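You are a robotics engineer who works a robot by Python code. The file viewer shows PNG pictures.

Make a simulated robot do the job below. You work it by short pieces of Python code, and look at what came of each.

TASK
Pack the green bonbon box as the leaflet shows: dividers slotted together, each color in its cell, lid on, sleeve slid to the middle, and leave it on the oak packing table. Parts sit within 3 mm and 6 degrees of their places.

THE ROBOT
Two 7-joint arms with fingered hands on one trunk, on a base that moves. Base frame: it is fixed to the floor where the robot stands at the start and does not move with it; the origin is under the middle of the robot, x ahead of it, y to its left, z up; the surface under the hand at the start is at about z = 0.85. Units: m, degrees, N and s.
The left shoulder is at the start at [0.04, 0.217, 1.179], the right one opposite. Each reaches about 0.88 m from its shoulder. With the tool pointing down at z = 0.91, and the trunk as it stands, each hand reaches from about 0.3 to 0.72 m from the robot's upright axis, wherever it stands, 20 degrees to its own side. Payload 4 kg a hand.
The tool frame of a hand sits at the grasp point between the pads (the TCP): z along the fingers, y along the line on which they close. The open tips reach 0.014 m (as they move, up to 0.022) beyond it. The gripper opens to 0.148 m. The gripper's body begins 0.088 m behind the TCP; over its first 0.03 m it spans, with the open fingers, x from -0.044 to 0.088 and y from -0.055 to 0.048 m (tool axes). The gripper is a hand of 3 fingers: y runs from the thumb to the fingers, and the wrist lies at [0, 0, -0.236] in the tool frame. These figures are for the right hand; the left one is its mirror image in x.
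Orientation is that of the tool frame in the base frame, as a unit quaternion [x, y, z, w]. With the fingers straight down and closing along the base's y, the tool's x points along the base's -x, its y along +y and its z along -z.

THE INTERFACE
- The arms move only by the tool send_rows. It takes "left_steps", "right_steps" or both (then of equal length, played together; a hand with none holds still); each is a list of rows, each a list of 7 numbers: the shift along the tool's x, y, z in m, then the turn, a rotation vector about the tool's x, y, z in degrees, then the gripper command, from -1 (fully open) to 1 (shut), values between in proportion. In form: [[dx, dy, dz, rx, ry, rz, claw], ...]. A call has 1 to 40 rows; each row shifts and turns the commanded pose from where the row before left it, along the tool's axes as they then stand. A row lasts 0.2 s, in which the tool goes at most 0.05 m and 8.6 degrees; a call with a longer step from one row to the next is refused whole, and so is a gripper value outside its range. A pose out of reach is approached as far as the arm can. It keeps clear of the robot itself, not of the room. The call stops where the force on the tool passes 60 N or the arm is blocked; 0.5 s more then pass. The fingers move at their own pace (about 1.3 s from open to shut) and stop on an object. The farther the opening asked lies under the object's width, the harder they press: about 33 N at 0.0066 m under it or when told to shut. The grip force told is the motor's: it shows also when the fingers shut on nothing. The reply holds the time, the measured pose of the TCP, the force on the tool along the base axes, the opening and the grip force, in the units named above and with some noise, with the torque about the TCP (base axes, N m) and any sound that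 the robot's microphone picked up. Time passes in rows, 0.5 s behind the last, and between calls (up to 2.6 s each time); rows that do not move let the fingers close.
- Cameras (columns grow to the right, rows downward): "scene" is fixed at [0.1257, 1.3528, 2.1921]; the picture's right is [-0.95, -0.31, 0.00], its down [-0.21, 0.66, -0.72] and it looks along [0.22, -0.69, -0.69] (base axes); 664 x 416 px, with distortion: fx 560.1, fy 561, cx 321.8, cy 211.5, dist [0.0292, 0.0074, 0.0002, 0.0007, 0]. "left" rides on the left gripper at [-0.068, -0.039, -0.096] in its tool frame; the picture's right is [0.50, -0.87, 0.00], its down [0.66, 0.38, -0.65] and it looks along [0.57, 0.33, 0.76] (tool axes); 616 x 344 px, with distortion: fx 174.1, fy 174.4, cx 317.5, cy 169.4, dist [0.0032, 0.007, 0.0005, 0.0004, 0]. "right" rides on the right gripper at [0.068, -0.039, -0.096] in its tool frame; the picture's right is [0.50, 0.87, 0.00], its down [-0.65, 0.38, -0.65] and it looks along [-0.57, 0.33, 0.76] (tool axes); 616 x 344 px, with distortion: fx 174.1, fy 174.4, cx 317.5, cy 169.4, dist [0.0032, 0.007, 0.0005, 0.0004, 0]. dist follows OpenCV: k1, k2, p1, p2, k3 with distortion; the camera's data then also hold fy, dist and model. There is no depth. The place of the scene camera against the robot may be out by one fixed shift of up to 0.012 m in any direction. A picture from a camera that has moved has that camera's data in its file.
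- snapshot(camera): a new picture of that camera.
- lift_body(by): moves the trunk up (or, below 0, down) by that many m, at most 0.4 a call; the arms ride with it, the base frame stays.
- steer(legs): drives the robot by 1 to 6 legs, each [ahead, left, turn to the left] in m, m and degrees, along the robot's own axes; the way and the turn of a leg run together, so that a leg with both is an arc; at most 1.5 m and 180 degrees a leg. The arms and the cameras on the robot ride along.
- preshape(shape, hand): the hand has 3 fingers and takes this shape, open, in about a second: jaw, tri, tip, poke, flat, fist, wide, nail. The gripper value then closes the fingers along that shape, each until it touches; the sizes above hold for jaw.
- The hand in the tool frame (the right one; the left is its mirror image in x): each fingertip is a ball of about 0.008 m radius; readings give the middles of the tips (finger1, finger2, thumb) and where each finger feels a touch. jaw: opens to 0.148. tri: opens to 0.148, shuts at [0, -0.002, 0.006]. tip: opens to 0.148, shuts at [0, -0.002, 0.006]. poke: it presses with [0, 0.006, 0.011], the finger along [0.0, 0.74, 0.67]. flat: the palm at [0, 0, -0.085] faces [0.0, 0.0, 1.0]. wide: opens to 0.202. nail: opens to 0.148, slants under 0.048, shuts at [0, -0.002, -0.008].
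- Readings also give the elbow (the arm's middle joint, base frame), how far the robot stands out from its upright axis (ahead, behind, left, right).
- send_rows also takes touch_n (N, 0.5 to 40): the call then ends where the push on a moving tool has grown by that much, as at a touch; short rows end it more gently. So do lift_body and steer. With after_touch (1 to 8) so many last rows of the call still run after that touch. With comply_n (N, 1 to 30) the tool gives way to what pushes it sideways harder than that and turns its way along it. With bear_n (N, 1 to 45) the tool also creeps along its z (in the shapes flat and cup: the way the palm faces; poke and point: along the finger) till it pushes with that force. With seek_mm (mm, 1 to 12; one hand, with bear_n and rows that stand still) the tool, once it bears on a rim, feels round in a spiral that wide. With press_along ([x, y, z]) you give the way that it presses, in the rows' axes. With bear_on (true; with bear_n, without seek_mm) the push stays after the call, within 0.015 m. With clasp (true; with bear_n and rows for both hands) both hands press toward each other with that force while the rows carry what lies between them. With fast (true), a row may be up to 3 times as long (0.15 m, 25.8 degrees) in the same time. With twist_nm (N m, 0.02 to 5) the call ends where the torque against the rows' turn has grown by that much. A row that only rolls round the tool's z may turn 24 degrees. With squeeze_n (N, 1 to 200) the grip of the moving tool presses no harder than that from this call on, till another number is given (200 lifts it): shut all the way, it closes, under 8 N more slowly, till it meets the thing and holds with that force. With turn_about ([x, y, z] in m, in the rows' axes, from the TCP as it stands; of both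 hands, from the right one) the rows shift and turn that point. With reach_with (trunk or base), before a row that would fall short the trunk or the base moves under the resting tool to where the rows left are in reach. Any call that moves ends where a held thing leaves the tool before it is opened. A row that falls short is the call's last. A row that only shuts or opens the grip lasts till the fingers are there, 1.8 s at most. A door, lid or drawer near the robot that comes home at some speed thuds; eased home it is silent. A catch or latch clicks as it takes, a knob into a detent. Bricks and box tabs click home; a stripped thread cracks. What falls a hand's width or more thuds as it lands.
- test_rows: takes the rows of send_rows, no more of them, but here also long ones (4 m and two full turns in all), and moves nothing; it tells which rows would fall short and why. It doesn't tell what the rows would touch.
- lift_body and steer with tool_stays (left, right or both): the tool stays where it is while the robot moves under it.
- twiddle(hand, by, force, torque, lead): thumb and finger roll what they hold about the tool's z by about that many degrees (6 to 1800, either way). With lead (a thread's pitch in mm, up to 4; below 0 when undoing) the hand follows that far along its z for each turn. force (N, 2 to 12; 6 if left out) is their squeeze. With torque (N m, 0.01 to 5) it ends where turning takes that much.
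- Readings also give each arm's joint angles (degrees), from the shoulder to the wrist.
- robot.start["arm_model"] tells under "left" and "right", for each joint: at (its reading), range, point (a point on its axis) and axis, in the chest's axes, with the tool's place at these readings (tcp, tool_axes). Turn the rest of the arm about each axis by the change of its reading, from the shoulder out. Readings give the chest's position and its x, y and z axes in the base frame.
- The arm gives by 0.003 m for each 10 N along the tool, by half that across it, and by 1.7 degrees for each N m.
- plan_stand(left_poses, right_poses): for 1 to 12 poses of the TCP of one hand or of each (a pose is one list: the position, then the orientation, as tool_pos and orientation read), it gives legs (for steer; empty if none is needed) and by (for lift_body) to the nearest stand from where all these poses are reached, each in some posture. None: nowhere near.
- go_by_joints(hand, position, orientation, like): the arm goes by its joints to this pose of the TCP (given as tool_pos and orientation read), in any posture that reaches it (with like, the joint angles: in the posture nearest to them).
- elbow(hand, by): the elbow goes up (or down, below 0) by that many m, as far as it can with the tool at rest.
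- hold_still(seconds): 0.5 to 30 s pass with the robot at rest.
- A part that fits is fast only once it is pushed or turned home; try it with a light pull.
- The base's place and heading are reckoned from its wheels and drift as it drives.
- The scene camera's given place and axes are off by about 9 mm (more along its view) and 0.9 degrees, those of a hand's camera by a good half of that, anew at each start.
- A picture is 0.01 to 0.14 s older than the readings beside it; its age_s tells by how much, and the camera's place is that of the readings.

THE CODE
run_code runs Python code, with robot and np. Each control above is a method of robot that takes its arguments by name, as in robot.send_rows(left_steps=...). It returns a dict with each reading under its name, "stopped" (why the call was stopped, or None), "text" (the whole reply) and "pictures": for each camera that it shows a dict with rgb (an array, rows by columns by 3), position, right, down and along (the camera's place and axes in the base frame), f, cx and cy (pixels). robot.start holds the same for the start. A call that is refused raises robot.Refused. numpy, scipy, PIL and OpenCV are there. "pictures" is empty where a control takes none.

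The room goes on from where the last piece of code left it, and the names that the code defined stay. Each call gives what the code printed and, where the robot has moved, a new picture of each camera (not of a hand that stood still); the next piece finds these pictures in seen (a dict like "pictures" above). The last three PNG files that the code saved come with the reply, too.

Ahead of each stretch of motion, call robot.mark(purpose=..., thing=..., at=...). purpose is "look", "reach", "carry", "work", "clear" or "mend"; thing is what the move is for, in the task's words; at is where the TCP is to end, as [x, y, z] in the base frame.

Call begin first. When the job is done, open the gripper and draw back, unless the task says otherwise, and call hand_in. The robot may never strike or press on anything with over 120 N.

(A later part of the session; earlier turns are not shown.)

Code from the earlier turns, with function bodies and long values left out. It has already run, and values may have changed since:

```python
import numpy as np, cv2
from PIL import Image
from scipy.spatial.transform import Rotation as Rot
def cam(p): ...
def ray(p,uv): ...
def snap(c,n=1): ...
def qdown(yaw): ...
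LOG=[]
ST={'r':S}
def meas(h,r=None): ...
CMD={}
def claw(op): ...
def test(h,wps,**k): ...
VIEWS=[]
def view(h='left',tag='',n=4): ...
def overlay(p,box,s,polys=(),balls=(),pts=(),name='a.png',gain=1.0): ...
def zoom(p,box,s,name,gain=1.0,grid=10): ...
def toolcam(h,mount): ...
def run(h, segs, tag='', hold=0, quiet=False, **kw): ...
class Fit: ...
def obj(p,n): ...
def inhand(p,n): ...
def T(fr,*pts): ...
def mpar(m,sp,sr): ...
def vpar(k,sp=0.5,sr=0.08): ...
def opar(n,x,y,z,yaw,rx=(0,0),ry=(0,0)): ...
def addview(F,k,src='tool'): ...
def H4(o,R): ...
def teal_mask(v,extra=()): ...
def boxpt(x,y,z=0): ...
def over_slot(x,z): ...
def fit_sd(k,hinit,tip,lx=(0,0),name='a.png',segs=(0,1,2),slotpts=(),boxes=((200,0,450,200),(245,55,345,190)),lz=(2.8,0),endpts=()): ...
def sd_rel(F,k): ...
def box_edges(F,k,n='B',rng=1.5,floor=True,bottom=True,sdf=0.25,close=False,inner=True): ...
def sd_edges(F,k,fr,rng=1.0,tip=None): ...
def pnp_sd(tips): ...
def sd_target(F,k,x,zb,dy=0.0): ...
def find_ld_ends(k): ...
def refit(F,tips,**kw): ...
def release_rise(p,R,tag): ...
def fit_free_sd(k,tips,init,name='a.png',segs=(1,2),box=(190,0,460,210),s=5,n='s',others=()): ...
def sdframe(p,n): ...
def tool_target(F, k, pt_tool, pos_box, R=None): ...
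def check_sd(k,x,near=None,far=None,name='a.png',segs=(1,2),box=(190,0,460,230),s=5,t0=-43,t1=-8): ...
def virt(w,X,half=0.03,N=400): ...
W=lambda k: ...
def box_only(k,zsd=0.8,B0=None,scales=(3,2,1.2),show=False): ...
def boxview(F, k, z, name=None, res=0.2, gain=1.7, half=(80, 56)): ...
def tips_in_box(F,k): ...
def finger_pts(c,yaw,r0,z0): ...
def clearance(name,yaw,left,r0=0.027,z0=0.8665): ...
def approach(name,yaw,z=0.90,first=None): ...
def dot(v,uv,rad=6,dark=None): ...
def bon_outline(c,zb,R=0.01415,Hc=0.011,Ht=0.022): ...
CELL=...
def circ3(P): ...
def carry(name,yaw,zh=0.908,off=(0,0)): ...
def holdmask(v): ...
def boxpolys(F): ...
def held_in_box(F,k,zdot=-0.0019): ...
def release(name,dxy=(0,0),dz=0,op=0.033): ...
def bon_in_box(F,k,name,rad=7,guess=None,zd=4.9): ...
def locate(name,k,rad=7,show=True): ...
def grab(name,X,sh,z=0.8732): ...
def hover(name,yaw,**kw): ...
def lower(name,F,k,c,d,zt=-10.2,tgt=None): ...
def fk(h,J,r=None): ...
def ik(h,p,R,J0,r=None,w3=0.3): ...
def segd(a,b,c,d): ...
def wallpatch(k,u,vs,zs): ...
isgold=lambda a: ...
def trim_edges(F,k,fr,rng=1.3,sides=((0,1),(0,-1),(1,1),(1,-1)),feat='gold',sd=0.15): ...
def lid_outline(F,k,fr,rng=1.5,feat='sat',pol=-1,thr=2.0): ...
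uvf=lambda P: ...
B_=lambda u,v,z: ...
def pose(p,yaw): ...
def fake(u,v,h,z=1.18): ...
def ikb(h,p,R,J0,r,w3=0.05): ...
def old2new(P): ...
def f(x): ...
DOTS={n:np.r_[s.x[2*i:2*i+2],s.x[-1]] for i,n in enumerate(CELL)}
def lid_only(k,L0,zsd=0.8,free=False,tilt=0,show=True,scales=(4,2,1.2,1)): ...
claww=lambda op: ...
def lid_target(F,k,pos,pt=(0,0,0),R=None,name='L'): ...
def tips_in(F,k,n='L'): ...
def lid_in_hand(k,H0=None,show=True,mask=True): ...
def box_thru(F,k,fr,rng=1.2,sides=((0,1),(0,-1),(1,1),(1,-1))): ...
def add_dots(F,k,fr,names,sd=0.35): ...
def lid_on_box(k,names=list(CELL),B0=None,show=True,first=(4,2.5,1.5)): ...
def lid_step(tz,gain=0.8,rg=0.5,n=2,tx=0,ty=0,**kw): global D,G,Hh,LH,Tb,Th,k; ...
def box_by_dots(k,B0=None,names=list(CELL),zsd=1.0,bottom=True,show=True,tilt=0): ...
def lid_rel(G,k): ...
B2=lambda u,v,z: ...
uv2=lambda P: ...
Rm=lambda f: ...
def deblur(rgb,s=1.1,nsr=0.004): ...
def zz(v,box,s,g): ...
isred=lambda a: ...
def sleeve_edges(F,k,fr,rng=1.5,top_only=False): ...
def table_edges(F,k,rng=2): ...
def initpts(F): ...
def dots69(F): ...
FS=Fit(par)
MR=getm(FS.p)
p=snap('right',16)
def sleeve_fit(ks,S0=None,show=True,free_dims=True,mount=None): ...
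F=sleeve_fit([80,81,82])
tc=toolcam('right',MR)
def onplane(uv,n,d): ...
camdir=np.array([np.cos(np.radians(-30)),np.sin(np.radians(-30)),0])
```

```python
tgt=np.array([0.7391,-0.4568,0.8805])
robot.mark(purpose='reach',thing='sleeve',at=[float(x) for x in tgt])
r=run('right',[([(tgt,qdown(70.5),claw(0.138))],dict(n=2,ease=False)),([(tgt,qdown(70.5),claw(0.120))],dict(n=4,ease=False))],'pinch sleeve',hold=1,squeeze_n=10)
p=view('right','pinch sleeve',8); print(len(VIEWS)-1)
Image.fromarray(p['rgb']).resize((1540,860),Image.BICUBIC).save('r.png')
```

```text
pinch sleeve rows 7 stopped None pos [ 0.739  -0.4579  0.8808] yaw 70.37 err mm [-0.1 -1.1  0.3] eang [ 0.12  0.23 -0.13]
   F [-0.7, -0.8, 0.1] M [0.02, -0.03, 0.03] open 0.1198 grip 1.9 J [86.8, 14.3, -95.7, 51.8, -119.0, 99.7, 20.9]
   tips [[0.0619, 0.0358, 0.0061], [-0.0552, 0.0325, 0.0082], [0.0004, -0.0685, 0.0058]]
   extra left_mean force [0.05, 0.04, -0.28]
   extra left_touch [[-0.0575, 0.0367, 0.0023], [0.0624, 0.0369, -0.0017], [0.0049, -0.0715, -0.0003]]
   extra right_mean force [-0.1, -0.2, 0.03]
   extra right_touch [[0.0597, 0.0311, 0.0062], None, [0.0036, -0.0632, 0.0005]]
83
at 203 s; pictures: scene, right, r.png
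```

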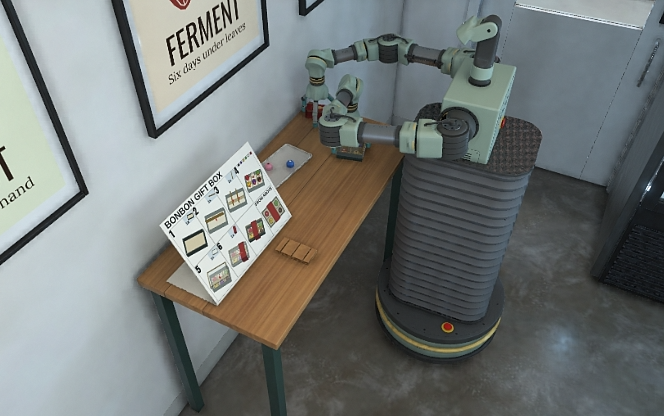

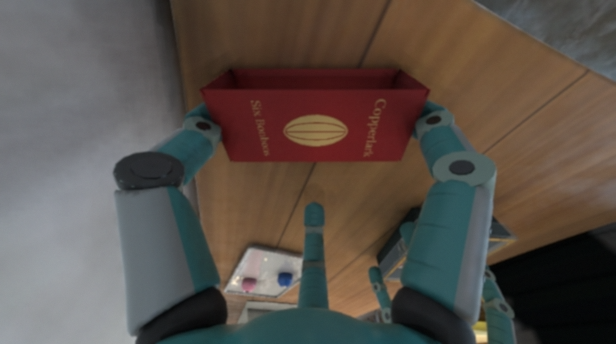

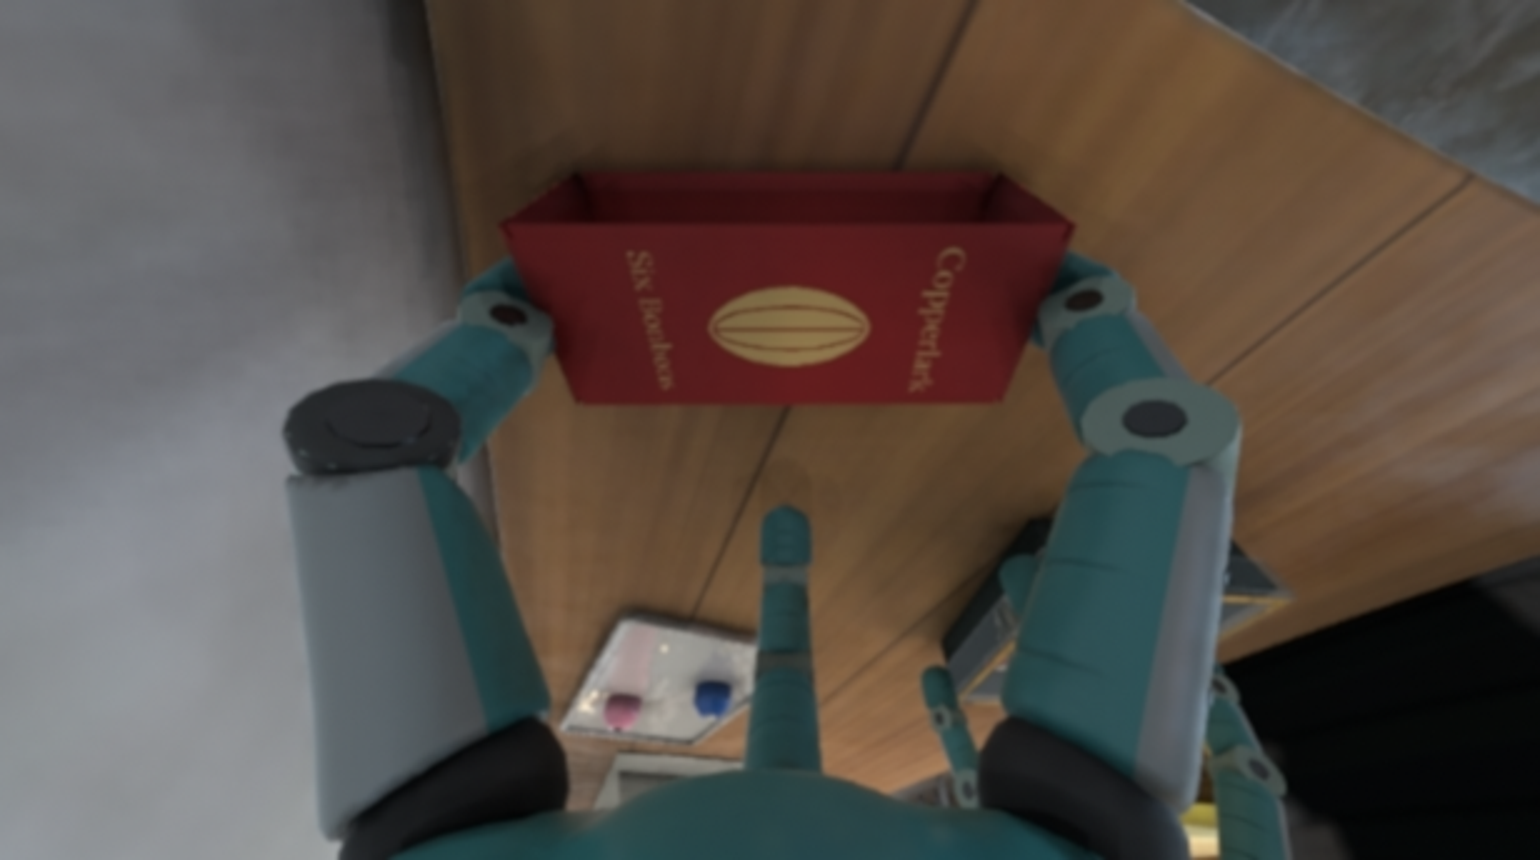

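```python
r=run('right',[([(None,None,claw(0.113))],dict(n=1))],'firm',hold=2,squeeze_n=10)
p=view('right','pinch sleeve 2',8); print(len(VIEWS)-1)
Image.fromarray(p['rgb']).resize((1540,860),Image.BICUBIC).save('r.png')
```

```text
firm rows 3 stopped None pos [ 0.739  -0.458   0.8808] yaw 70.37 err mm [-0.1 -1.2  0.3] eang [ 0.12  0.23 -0.13]
   F [-0.5, -0.6, -0.2] M [-0.03, 0.02, -0.01] open 0.1157 grip 6.4 J [86.9, 14.3, -95.7, 51.8, -119.0, 99.7, 20.9]
   tips [[0.0617, 0.037, 0.0051], [-0.0539, 0.031, 0.0072], [0.0003, -0.067, 0.0056]]
   extra left_mean force [-0.08, 0.04, -0.31]
   extra left_touch [[-0.0574, 0.0371, 0.0026], [0.0641, 0.0366, -0.0021], [0.0056, -0.071, 0.0001]]
   extra right_mean force [-0.07, 0.19, 0.17]
   extra right_touch [[0.0595, 0.032, 0.0048], None, [0.0032, -0.0621, 0.0052]]
84
at 204 s; pictures: scene, right, r.png
```

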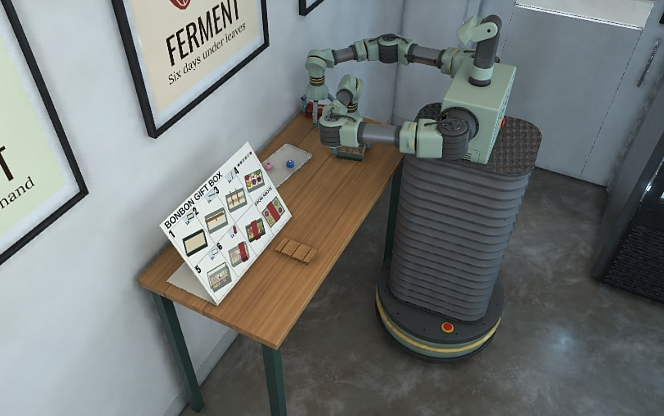

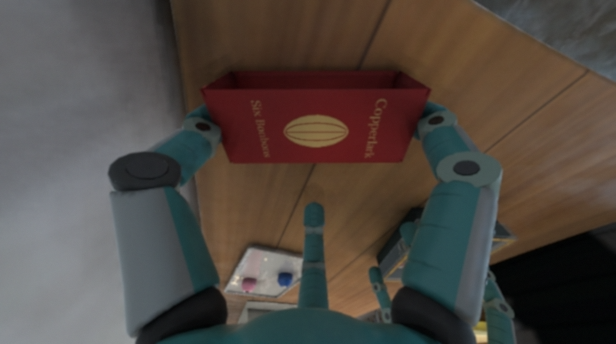

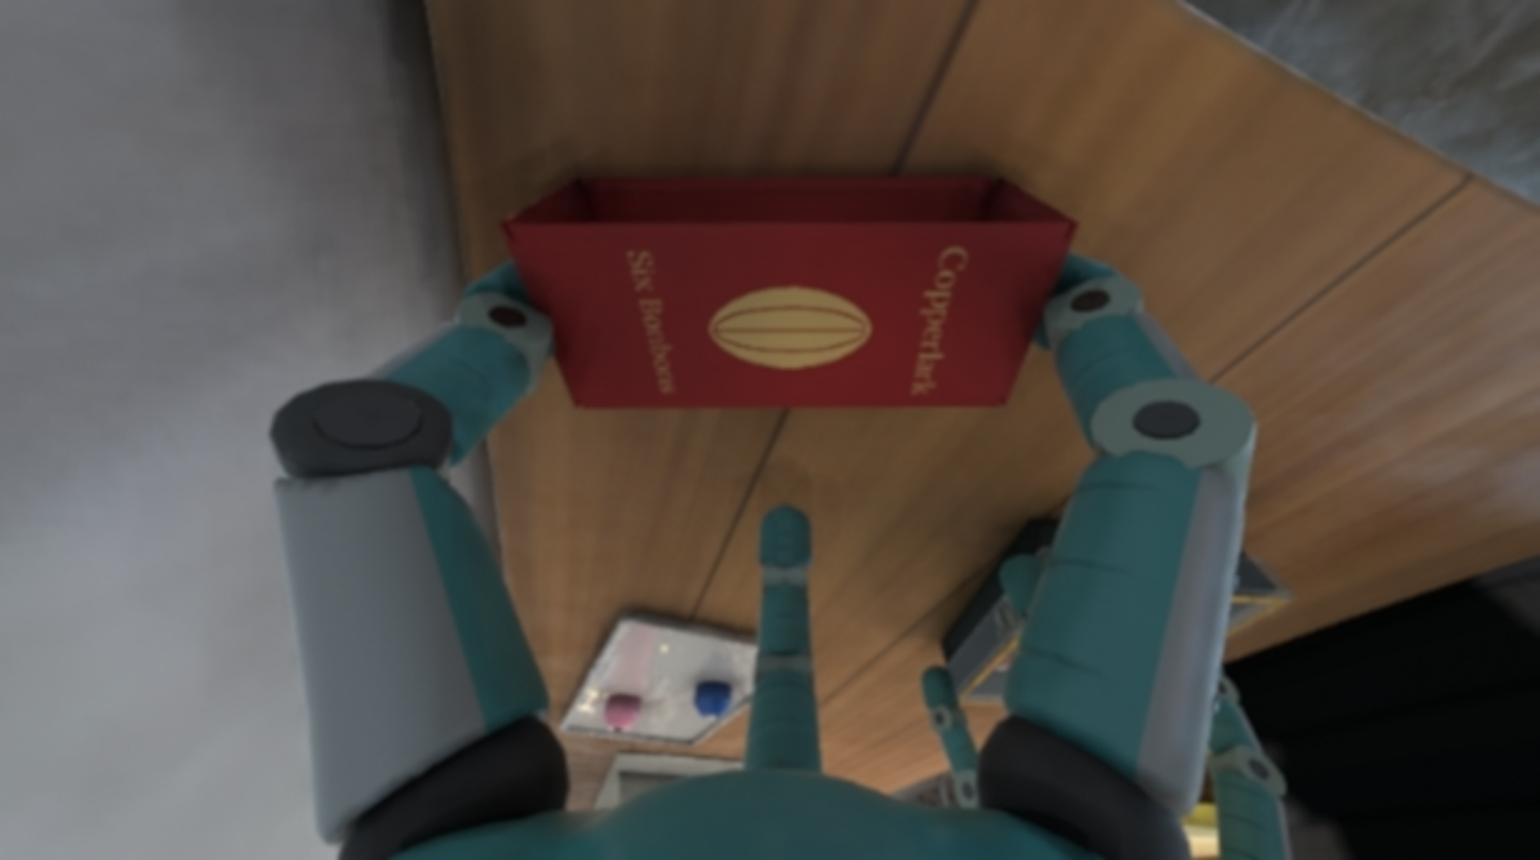

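```python
SD=dict(Ls=F.p['Ls'],Ws=F.p['Ws'],Hs=F.p['Hs'])
def sleeve_in_hand(k,init=None,show=True):
    tc=toolcam('right',MR)
    par={**opar('S',*(init[:4] if init is not None else (29.0,-18.0,-8.0,60.4)),rx=((init[4] if init is not None else 0),None),ry=((init[5] if init is not None else 0),None)),**{n:(v,0) for n,v in SD.items()}}
    G=Fit(par); G.views[k]=(VIEWS[k],lambda p:tc)
    sleeve_edges(G,k,lambda p:inhand(p,'S'),rng=2.0)
    G.solve(scales=(3,2,1.3,1,1),show=show)
    return G
G82=sleeve_in_hand(82,[29.0,-18.7,-15.8,60.4,0,0])
G83=sleeve_in_hand(83); G84=sleeve_in_hand(84); G84.report()
G84.draw(84,(160,50,460,190),5,'a.png')
def pose6(G,n='S'): return [G.p[n+a] for a in ('x','y','z','yaw','rx','ry')]
for G in (G82,G83,G84):
    H=H4(*inhand(G.p,'S')); Hi=np.linalg.inv(H); k=list(G.views)[0]
    print((Hi[:3,3]*1000).round(1), ((np.c_[VIEWS[k]['tips'],np.ones(3)]@Hi.T)[:,:3]*1000).round(1).tolist())
```

```text
cost 16.7 Sx=31.01(0.11)  Sy=-15.34(0.18)  Sz=-15.79(0.06)  Syaw=60.41(0.09)  Srx=0.27(0.26)  Sry=-0.24(0.18)
cost 42.1 Sx=29.97(0.13)  Sy=-12.18(0.21)  Sz=-7.63(0.08)  Syaw=60.17(0.10)  Srx=0.91(0.34)  Sry=1.16(0.22)
cost 34.4 Sx=30.26(0.13)  Sy=-12.17(0.22)  Sz=-8.54(0.08)  Syaw=60.03(0.10)  Srx=-0.25(0.36)  Sry=-0.42(0.24)
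[0:84 n24 -0.23/0.41] [1:84 n20 -0.12/0.48] [2:84 n60 0.47/0.17] [3:84 n60 0.36/0.12] [4:84 n57 0.82/0.59] [5:84 n12 -0.20/0.24] [6:84 n12 -0.10/0.25]
[-1.9 34.5 15.8] [[65.1, -4.9, 21.3], [-1.1, 112.7, 21.9], [-70.4, -4.5, 22.0]]
[-4.3 32.2  6.8] [[57.6, -3.5, 13.6], [-3.6, 96.5, 13.4], [-63.5, -2.0, 13.7]]
[-4.6 32.2  8.8] [[58.3, -2.8, 13.6], [-4.7, 94.3, 16.5], [-62.5, -1.6, 14.1]]
at 204 s; pictures: a.png
```

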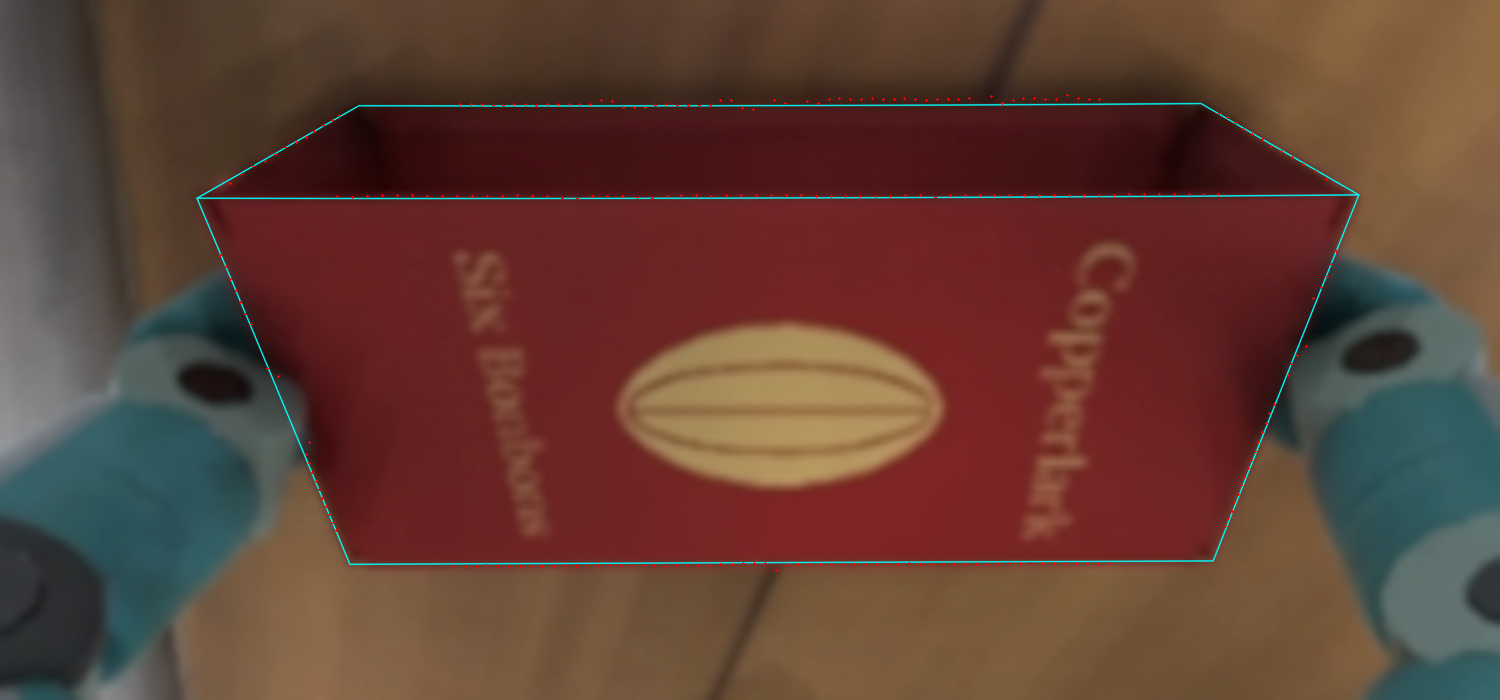

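```python
RL=CMD['left'][1]
eb=np.array([np.cos(np.radians(95.8)),np.sin(np.radians(95.8)),0])   # toward the box's left end
Bc=np.array([0.5513,-0.3254,0])
ball=Bc+eb*(0.0746+0.0095+0.004)
Rl=qdown(35.4)
PL=ball-Rl.apply([0,-0.087,0]); PL[2]=0.881
print(PL)
p0=np.array([0.5718,-0.3218,0.8808])
wps=[(p0,RL,None),(p0+[0,0,0.028],RL,None),(PL+[0,0,0.028],Rl,None),(PL,Rl,None)]
print(test('left',wps)[:400])
robot.mark(purpose='carry',thing='lid',at=[float(x) for x in p0])
r=run('left',[([(p0,RL,None)],dict(n=2,ease=False))],'seat lid',hold=1)
```

```text
[ 0.49199948 -0.16683489  0.881     ]
every row is in reach
left fingertips at the last pose, as now bent (base frame): [[0.522, -0.104, 0.871], [0.413, -0.175, 0.875], [0.534, -0.227, 0.872]]
seat lid rows 3 stopped None pos [ 0.5725 -0.3209  0.8806] yaw 35.64 err mm [ 0.7  0.9 -0.2] eang [0.18 0.18 0.26]
   F [0.3, -0.3, 3.0] M [0.02, 0.01, -0.03] open 0.1379 grip 6.8 J [83.6, 11.3, -91.9, 96.4, -131.7, 106.3, 3.0]
   tips [[-0.0619, 0.0332, 0.008], [0.0674, 0.0379, 0.0046], [-0.0004, -0.0737, 0.0083]]
   extra left_touch [[-0.0576, 0.0361, 0.001], [0.0627, 0.037, -0.0027], [0.0048, -0.0714, -0.0001]]
   extra right_touch [[0.057, 0.0316, 0.0061], None, [0.0027, -0.0622, 0.0052]]
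at 205 s; pictures: scene
```

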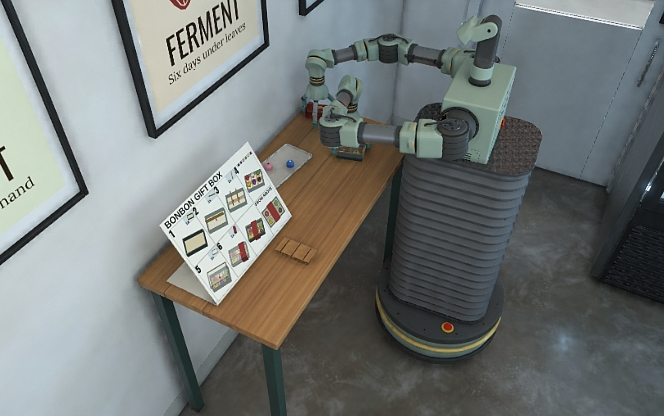

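```python
robot.mark(purpose='clear',thing='lid',at=[float(x) for x in p0+[0,0,0.028]])
r=run('left',[([(None,None,claww(0.158))],dict(n=2,ease=False))],'release lid',hold=0)
p=view('left','lid released',6); k=len(VIEWS)-1; print(k)
Image.fromarray(p['rgb']).resize((1540,860),Image.BICUBIC).save('l.png')
```

```text
release lid rows 2 stopped None pos [ 0.5709 -0.3211  0.8788] yaw 36.00 err mm [-0.9  0.7 -2. ] eang [0.1  0.03 0.62]
   F [-0.1, -0.5, -0.3] M [0.0, 0.01, -0.01] open 0.1549 grip 0.1 J [83.4, 11.3, -92.0, 96.4, -131.8, 106.3, 3.2]
   tips [[-0.0749, 0.0432, 0.0026], [0.0746, 0.0444, 0.0034], [0.0, -0.0868, 0.0028]]
   extra left_mean force [0.01, 0.13, 0.6]
   extra right_mean force [0.16, 0.08, 0.17]
   extra right_touch [[0.0591, 0.0311, 0.0061], None, [0.003, -0.0624, 0.0028]]
85
at 208 s; pictures: scene, left, l.png
```

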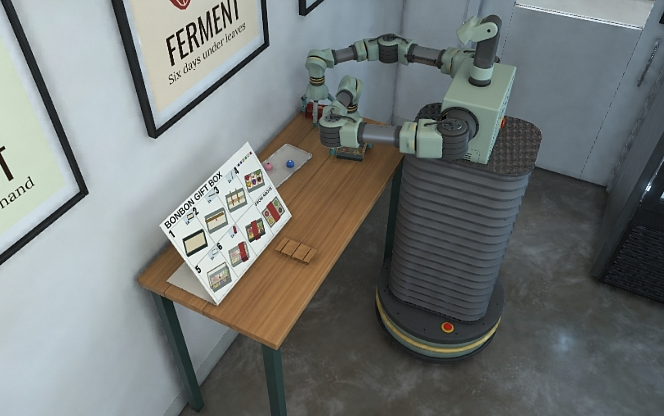

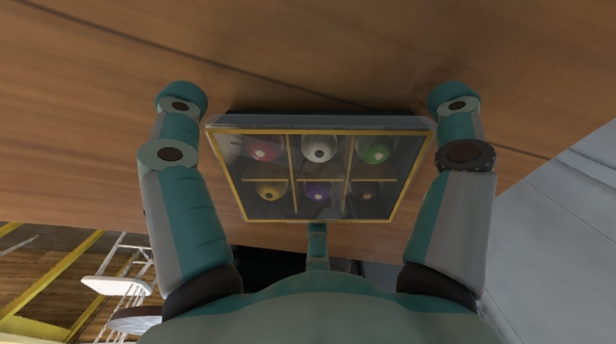

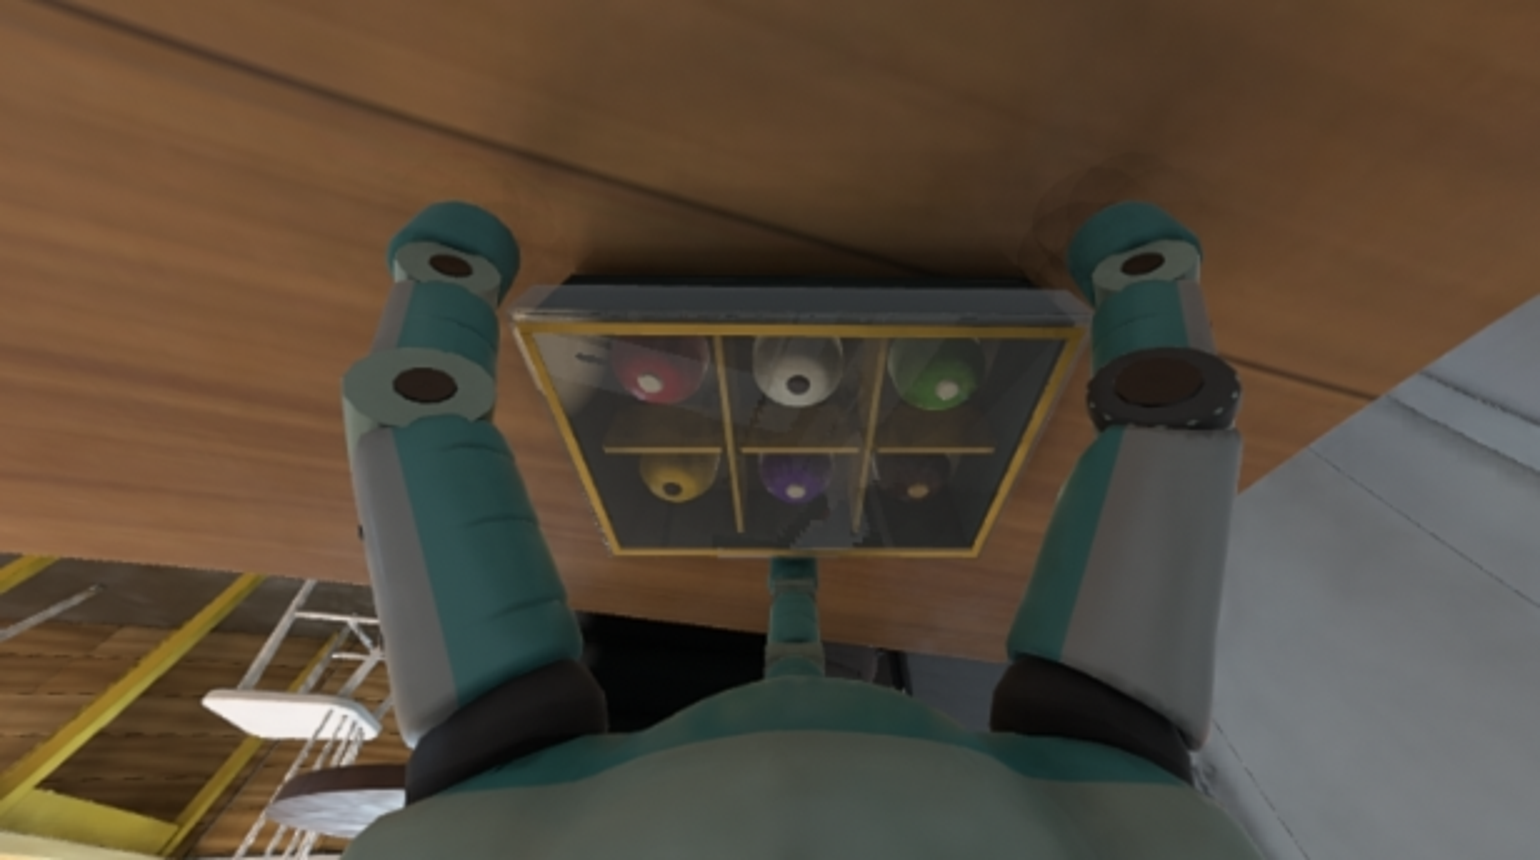

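```python
FB=box_by_dots(85)
FL=lid_only(85,[551.3,-325.4,882.9,95.9],tilt=2)
FL.draw(85,(190,95,450,235),6,'a.png')
D=np.linalg.inv(H4(*obj(FB.p,'B')))@H4(*obj(FL.p,'L')); print('lid in box',(D[:3,3]*1000).round(2),Rot.from_matrix(D[:3,:3]).as_euler('zxy',degrees=True).round(2))
print(DOTS)
```

```text
cost 6.5 Bx=549.79(0.37)  By=-324.13(0.44)  Bz=879.98(0.41)  Byaw=95.64(0.20)  v85a=-0.09(0.20)  v85b=-0.00(0.14)
[0:85 n56 0.02/0.25]
points [[-0.1, -0.4], [-0.1, 0.7], [-0.2, -0.0], [0.1, -1.6], [0.3, 0.1], [0.1, 0.1]]
cost 43.7 Lx=549.35(0.26)  Ly=-324.15(0.31)  Lz=883.10(0.26)  Lyaw=95.55(0.10)  Lrx=0.07(0.17)  Lry=0.14(0.23)  tt=3.29(0.07)  v85a=0.00(0.15)  v85b=-0.01(0.14)
lid in box [-0.03  0.45 -3.12] [0.08 0.07 0.14]
{'red': array([-45.47355277, -24.95645881,   6.04263518]), 'white': array([ -0.0240323 , -24.41547928,   6.04263518]), 'green': array([ 45.65201185, -22.84947328,   6.04263518]), 'yellow': array([-46.90689718,  22.96114127,   6.04263518]), 'purple': array([-0.0833944 , 23.67022762,  6.04263518]), 'brown': array([45.67719431, 23.24325463,  6.04263518])}
at 208 s; pictures: a.png
```

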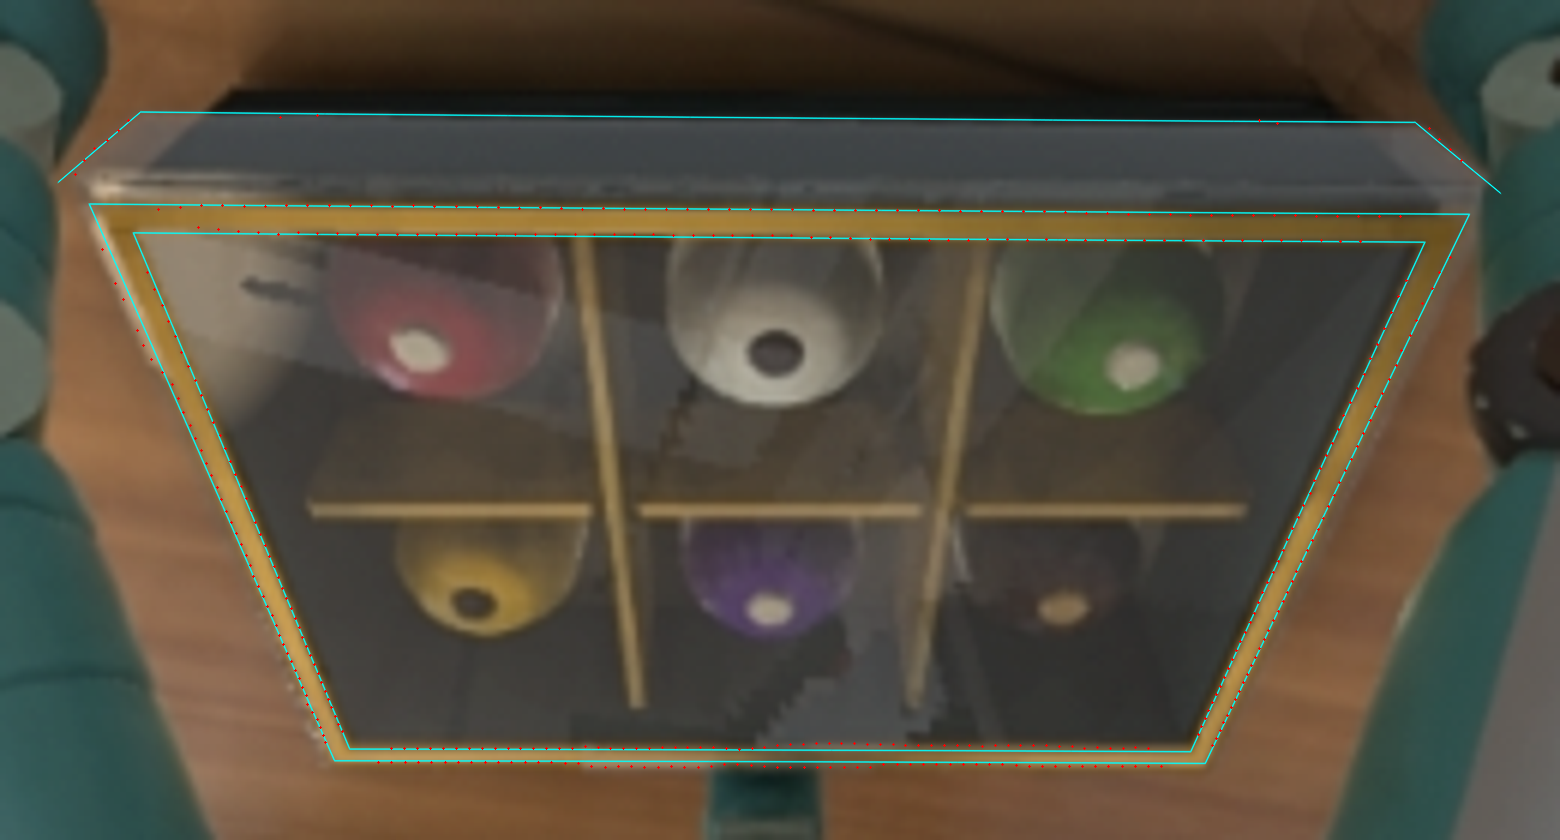

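```python
print(CELL)
for k in (74,75,76,77,78,79):
    try:
        G=box_by_dots(k,show=False); R_=G.res(G.p,True); print(k,[round(G.p['B'+a],1) for a in ('x','y','z','yaw')],[np.round(x,1).tolist() for x in R_[len(G.edges):]])
    except Exception as e: print(k,e)
w=FB.views[85][1](FB.p); w['rgb']=VIEWS[85]['rgb']
overlay(w,(245,175,345,215),14,pts=[T(obj(FB.p,'B'),DOTS[n])[0] for n in DOTS],name='a.png',gain=1.6)
print([pt[2] for pt in FB.points])
```

```text
{'red': (-46.2, -23.6), 'white': (0, -23.6), 'green': (46.2, -23.6), 'yellow': (-46.2, 23.6), 'purple': (0, 23.6), 'brown': (46.2, 23.6)}
74 [np.float64(551.2), np.float64(-325.1), np.float64(879.8), np.float64(95.7)] [[-0.0, 2.3], [0.2, -0.0], [-0.1, -0.1], [-0.4, 0.1], [0.5, -0.0], [-0.1, -0.0]]
75 [np.float64(550.8), np.float64(-325.9), np.float64(879.3), np.float64(95.8)] [[0.1, -0.5], [0.0, 0.3], [-0.1, -0.0], [-0.4, 0.4], [0.2, -0.1], [-0.0, 0.0]]
76 [np.float64(550.0), np.float64(-325.8), np.float64(880.5), np.float64(95.9)] [[0.1, -0.5], [-0.0, 0.4], [-0.0, 0.1], [-0.2, 0.2], [0.3, -0.2], [0.0, -0.1]]
77 [np.float64(551.4), np.float64(-324.3), np.float64(880.4), np.float64(95.7)] [[0.1, -0.3], [-0.0, 0.6], [0.0, -0.2], [-0.4, -1.6], [0.2, 0.1], [-0.0, 0.1]]
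78 [np.float64(551.0), np.float64(-325.3), np.float64(880.3), np.float64(95.9)] [[-0.1, -0.2], [-0.0, 0.7], [-0.1, -0.1], [-0.0, -1.7], [0.3, 0.1], [0.1, -0.0]]
79 [np.float64(552.0), np.float64(-324.3), np.float64(879.9), np.float64(95.4)] [[-0.3, -0.2], [-0.1, 0.4], [0.1, -0.3], [0.0, -2.5], [0.2, 0.1], [0.1, 0.0]]
[array([258.98292306, 153.61135395]), array([318.92736923, 153.33012604]), array([378.30268734, 155.88182649]), array([267.80107443, 197.50219353]), array([317.8478821 , 196.25951858]), array([366.71851079, 195.96414542])]
at 208 s; pictures: a.png
```

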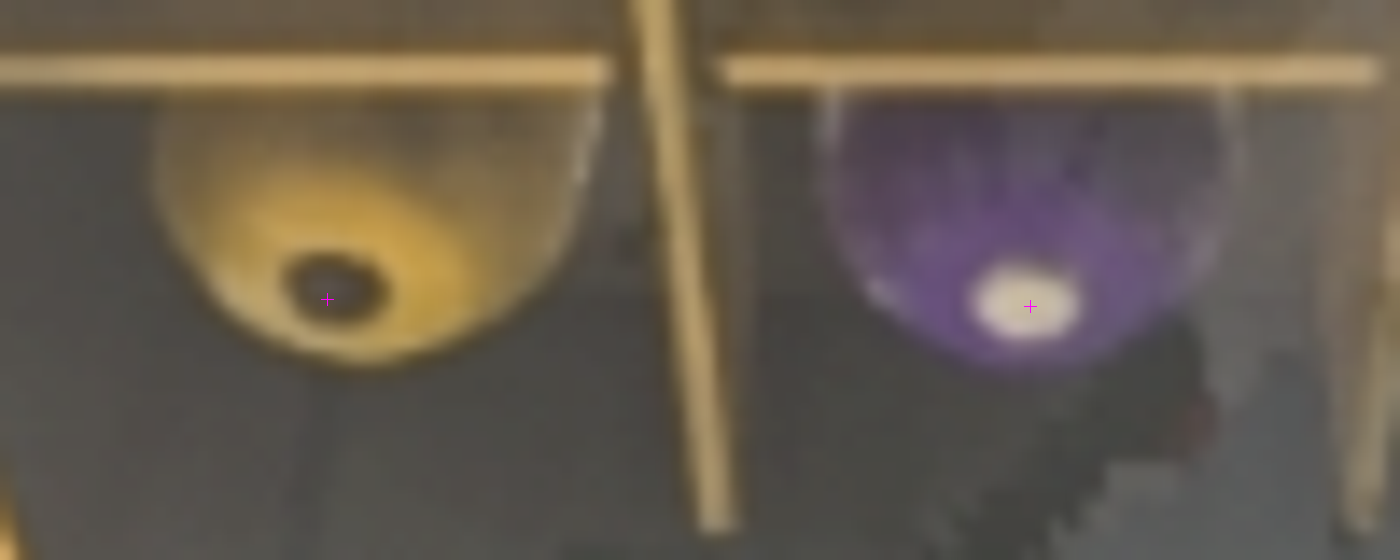

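```python
LASTB=[549.9,-324.4,880.0,95.65]
eb=np.array([np.cos(np.radians(95.6)),np.sin(np.radians(95.6)),0]); nb=np.cross([0,0,1],eb)  # nb: toward the robot
Bc=np.array([0.5497,-0.3243,0])
ball=Bc+eb*(0.0746+0.009+0.0035)
Rl=RL
PL=ball-qdown(35.7).apply([0,-0.0868,0]); PL[2]=0.8785
print(PL)
robot.mark(purpose='reach',thing='bonbon box',at=[float(x) for x in PL])
a=np.array([0.5718,-0.3218,0.899]); b=a+(PL-a)*[0.12,0.12,0]+[0,0,0.012]; c=PL+eb*0.002; c[2]=0.908; c0=c-(PL-a)*[0.1,0.1,0]+[0,0,0.004]
r=run('left',[([(a,RL,None),(b,RL,None)],dict(step=0.013,ease=False)),([(c0,RL,None)],dict(step=0.035,ease=False)),([(c,RL,None)],dict(n=1)),([(PL+[0,0,0.012]+eb*0.002,RL,None),(PL,RL,None)],dict(step=0.011,ease=False))],'to left end')
p=view('left','at left end',4); k=len(VIEWS)-1; print(k)
Image.fromarray(p['rgb']).resize((1540,860),Image.BICUBIC).save('l.png')
pp,RR=meas('left'); th=pp+RR.apply(ST['r']['left_fingertips'][2]); print('thumb',th,'along',(th-Bc)@eb,'across',(th-Bc)@nb)
```

```text
[ 0.49054915 -0.16712684  0.8785    ]
to left end rows 12 stopped None pos [ 0.4886 -0.166   0.8777] yaw 36.00 err mm [-1.9  1.1 -0.8] eang [0.1  0.03 0.62]
   F [0.3, 0.9, -0.9] M [0.0, -0.02, -0.02] open 0.1549 grip 0.1 J [82.1, 36.2, -93.8, 130.5, -135.6, 106.9, 12.3]
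   tips [[-0.0749, 0.0432, 0.0026], [0.0746, 0.0444, 0.0034], [0.0, -0.0868, 0.0028]]
   extra right_touch [[0.0551, 0.0325, 0.006], None, [0.0026, -0.062, 0.0042]]
86
thumb [ 0.53966804 -0.23621206  0.8756021 ] along 0.088646474765595 across 0.0013882043262433063
at 212 s; pictures: scene, right, left, l.png
```

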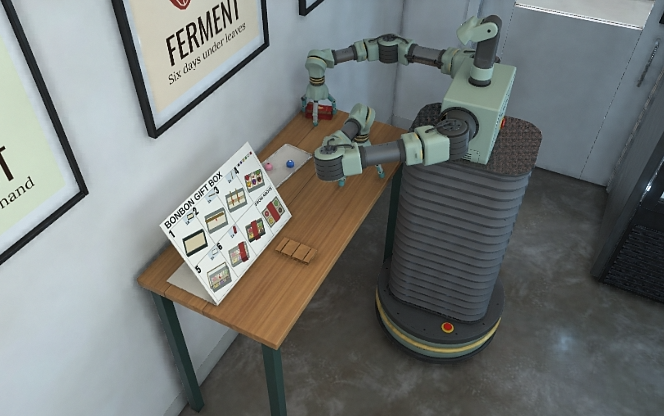

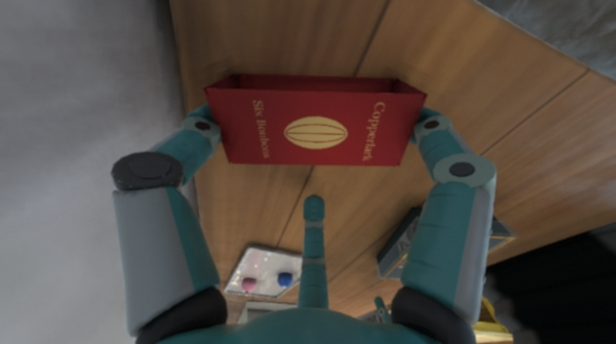

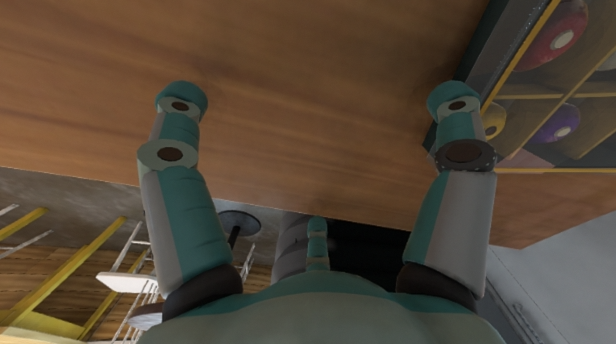

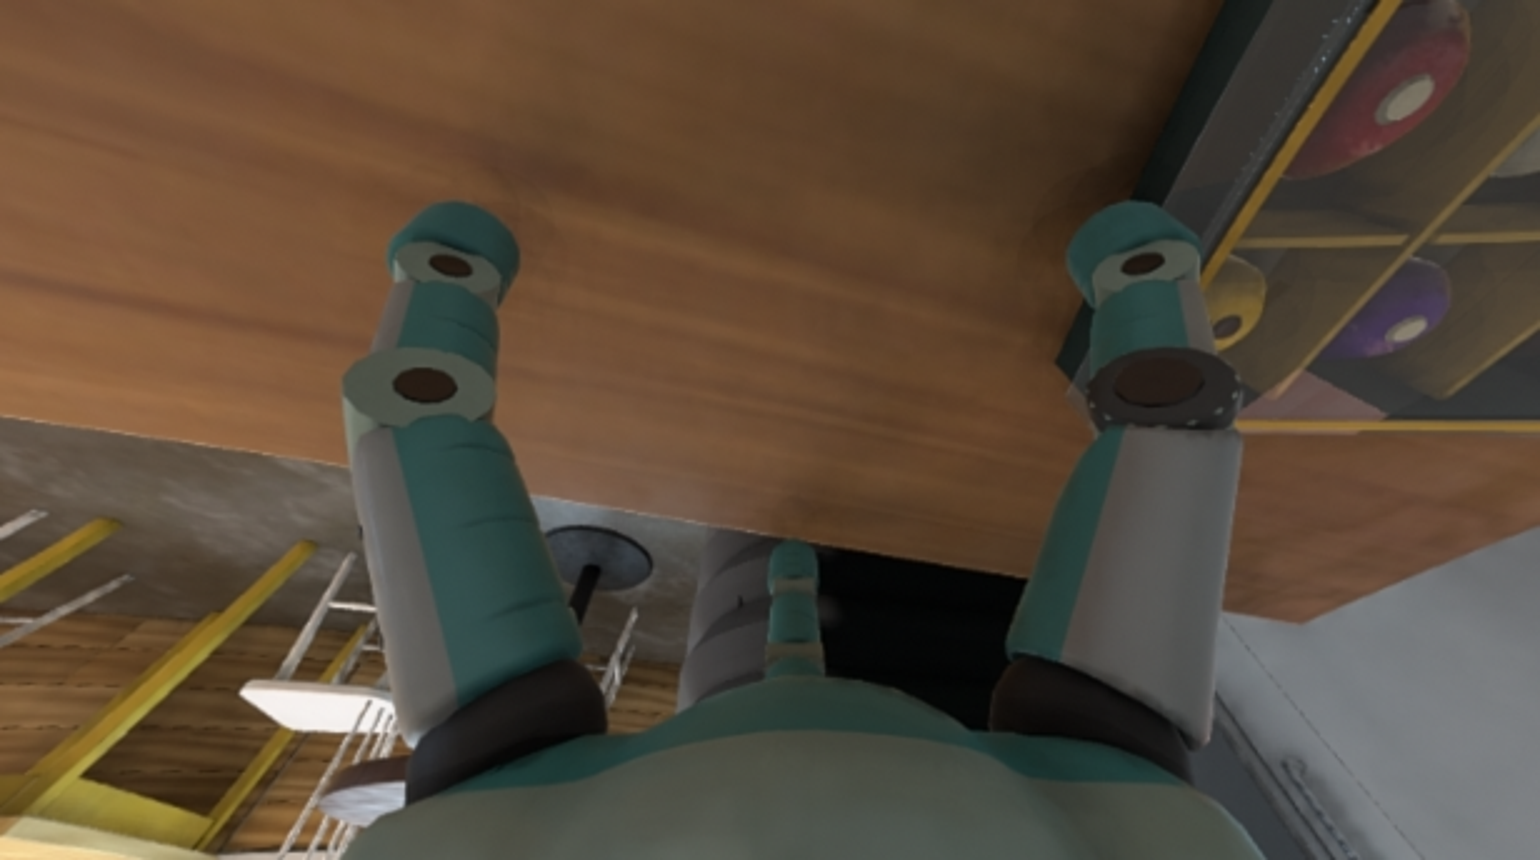

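```python
for tag,rr in LOG[-5:]:
    print(tag,rr['t'],rr['right_tool_pos'],rr['right_wrist_force'],rr.get('right_mean force'),rr['right_opening'],rr['right_gripper_force'],rr['right_fingertips'],rr.get('right_touch'))
p=view('right','sleeve after wait',8); k=len(VIEWS)-1; print(k)
Image.fromarray(p['rgb']).resize((1540,860),Image.BICUBIC).save('r.png')
G=sleeve_in_hand(k,pose6(G84)); G.report(); G.draw(k,(160,50,460,190),5,'a.png')
```

```text
pinch sleeve 202.7 [0.739, -0.4579, 0.8808] [-0.7, -0.8, 0.1] [-0.1, -0.2, 0.03] 0.1198 1.9 [[0.0619, 0.0358, 0.0061], [-0.0552, 0.0325, 0.0082], [0.0004, -0.0685, 0.0058]] [[0.0597, 0.0311, 0.0062], None, [0.0036, -0.0632, 0.0005]]
firm 204.1 [0.739, -0.458, 0.8808] [-0.5, -0.6, -0.2] [-0.07, 0.19, 0.17] 0.1157 6.4 [[0.0617, 0.037, 0.0051], [-0.0539, 0.031, 0.0072], [0.0003, -0.067, 0.0056]] [[0.0595, 0.032, 0.0048], None, [0.0032, -0.0621, 0.0052]]
seat lid 205.4 [0.7389, -0.4579, 0.8808] [0.3, -0.8, -0.8] None 0.1167 9.8 [[0.0614, 0.0348, 0.0054], [-0.0518, 0.0301, 0.0073], [0.0003, -0.067, 0.0056]] [[0.057, 0.0316, 0.0061], None, [0.0027, -0.0622, 0.0052]]
release lid 208.4 [0.739, -0.4579, 0.8808] [-0.1, 0.2, 0.3] [0.16, 0.08, 0.17] 0.1141 2.3 [[0.0614, 0.0348, 0.0054], [-0.0518, 0.0301, 0.0073], [0.0003, -0.067, 0.0056]] [[0.0591, 0.0311, 0.0061], None, [0.003, -0.0624, 0.0028]]
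to left end 212.3 [0.7395, -0.4576, 0.8805] [0.6, 0.4, 0.8] None 0.1102 5.4 [[0.058, 0.0367, 0.0062], [-0.0436, 0.0253, 0.0079], [0.0003, -0.067, 0.0056]] [[0.0551, 0.0325, 0.006], None, [0.0026, -0.062, 0.0042]]
87
cost 42.7 Sx=29.09(0.16)  Sy=-11.09(0.27)  Sz=-7.46(0.09)  Syaw=61.84(0.10)  Srx=-0.67(0.47)  Sry=-3.24(0.27)
[0:87 n22 -0.28/0.31] [1:87 n22 -0.15/0.53] [2:87 n60 0.85/0.17] [3:87 n60 0.36/0.23] [4:87 n60 0.46/0.22] [5:87 n12 -0.02/0.17] [6:87 n11 -0.09/0.18]
at 212 s; pictures: r.png, a.png
```

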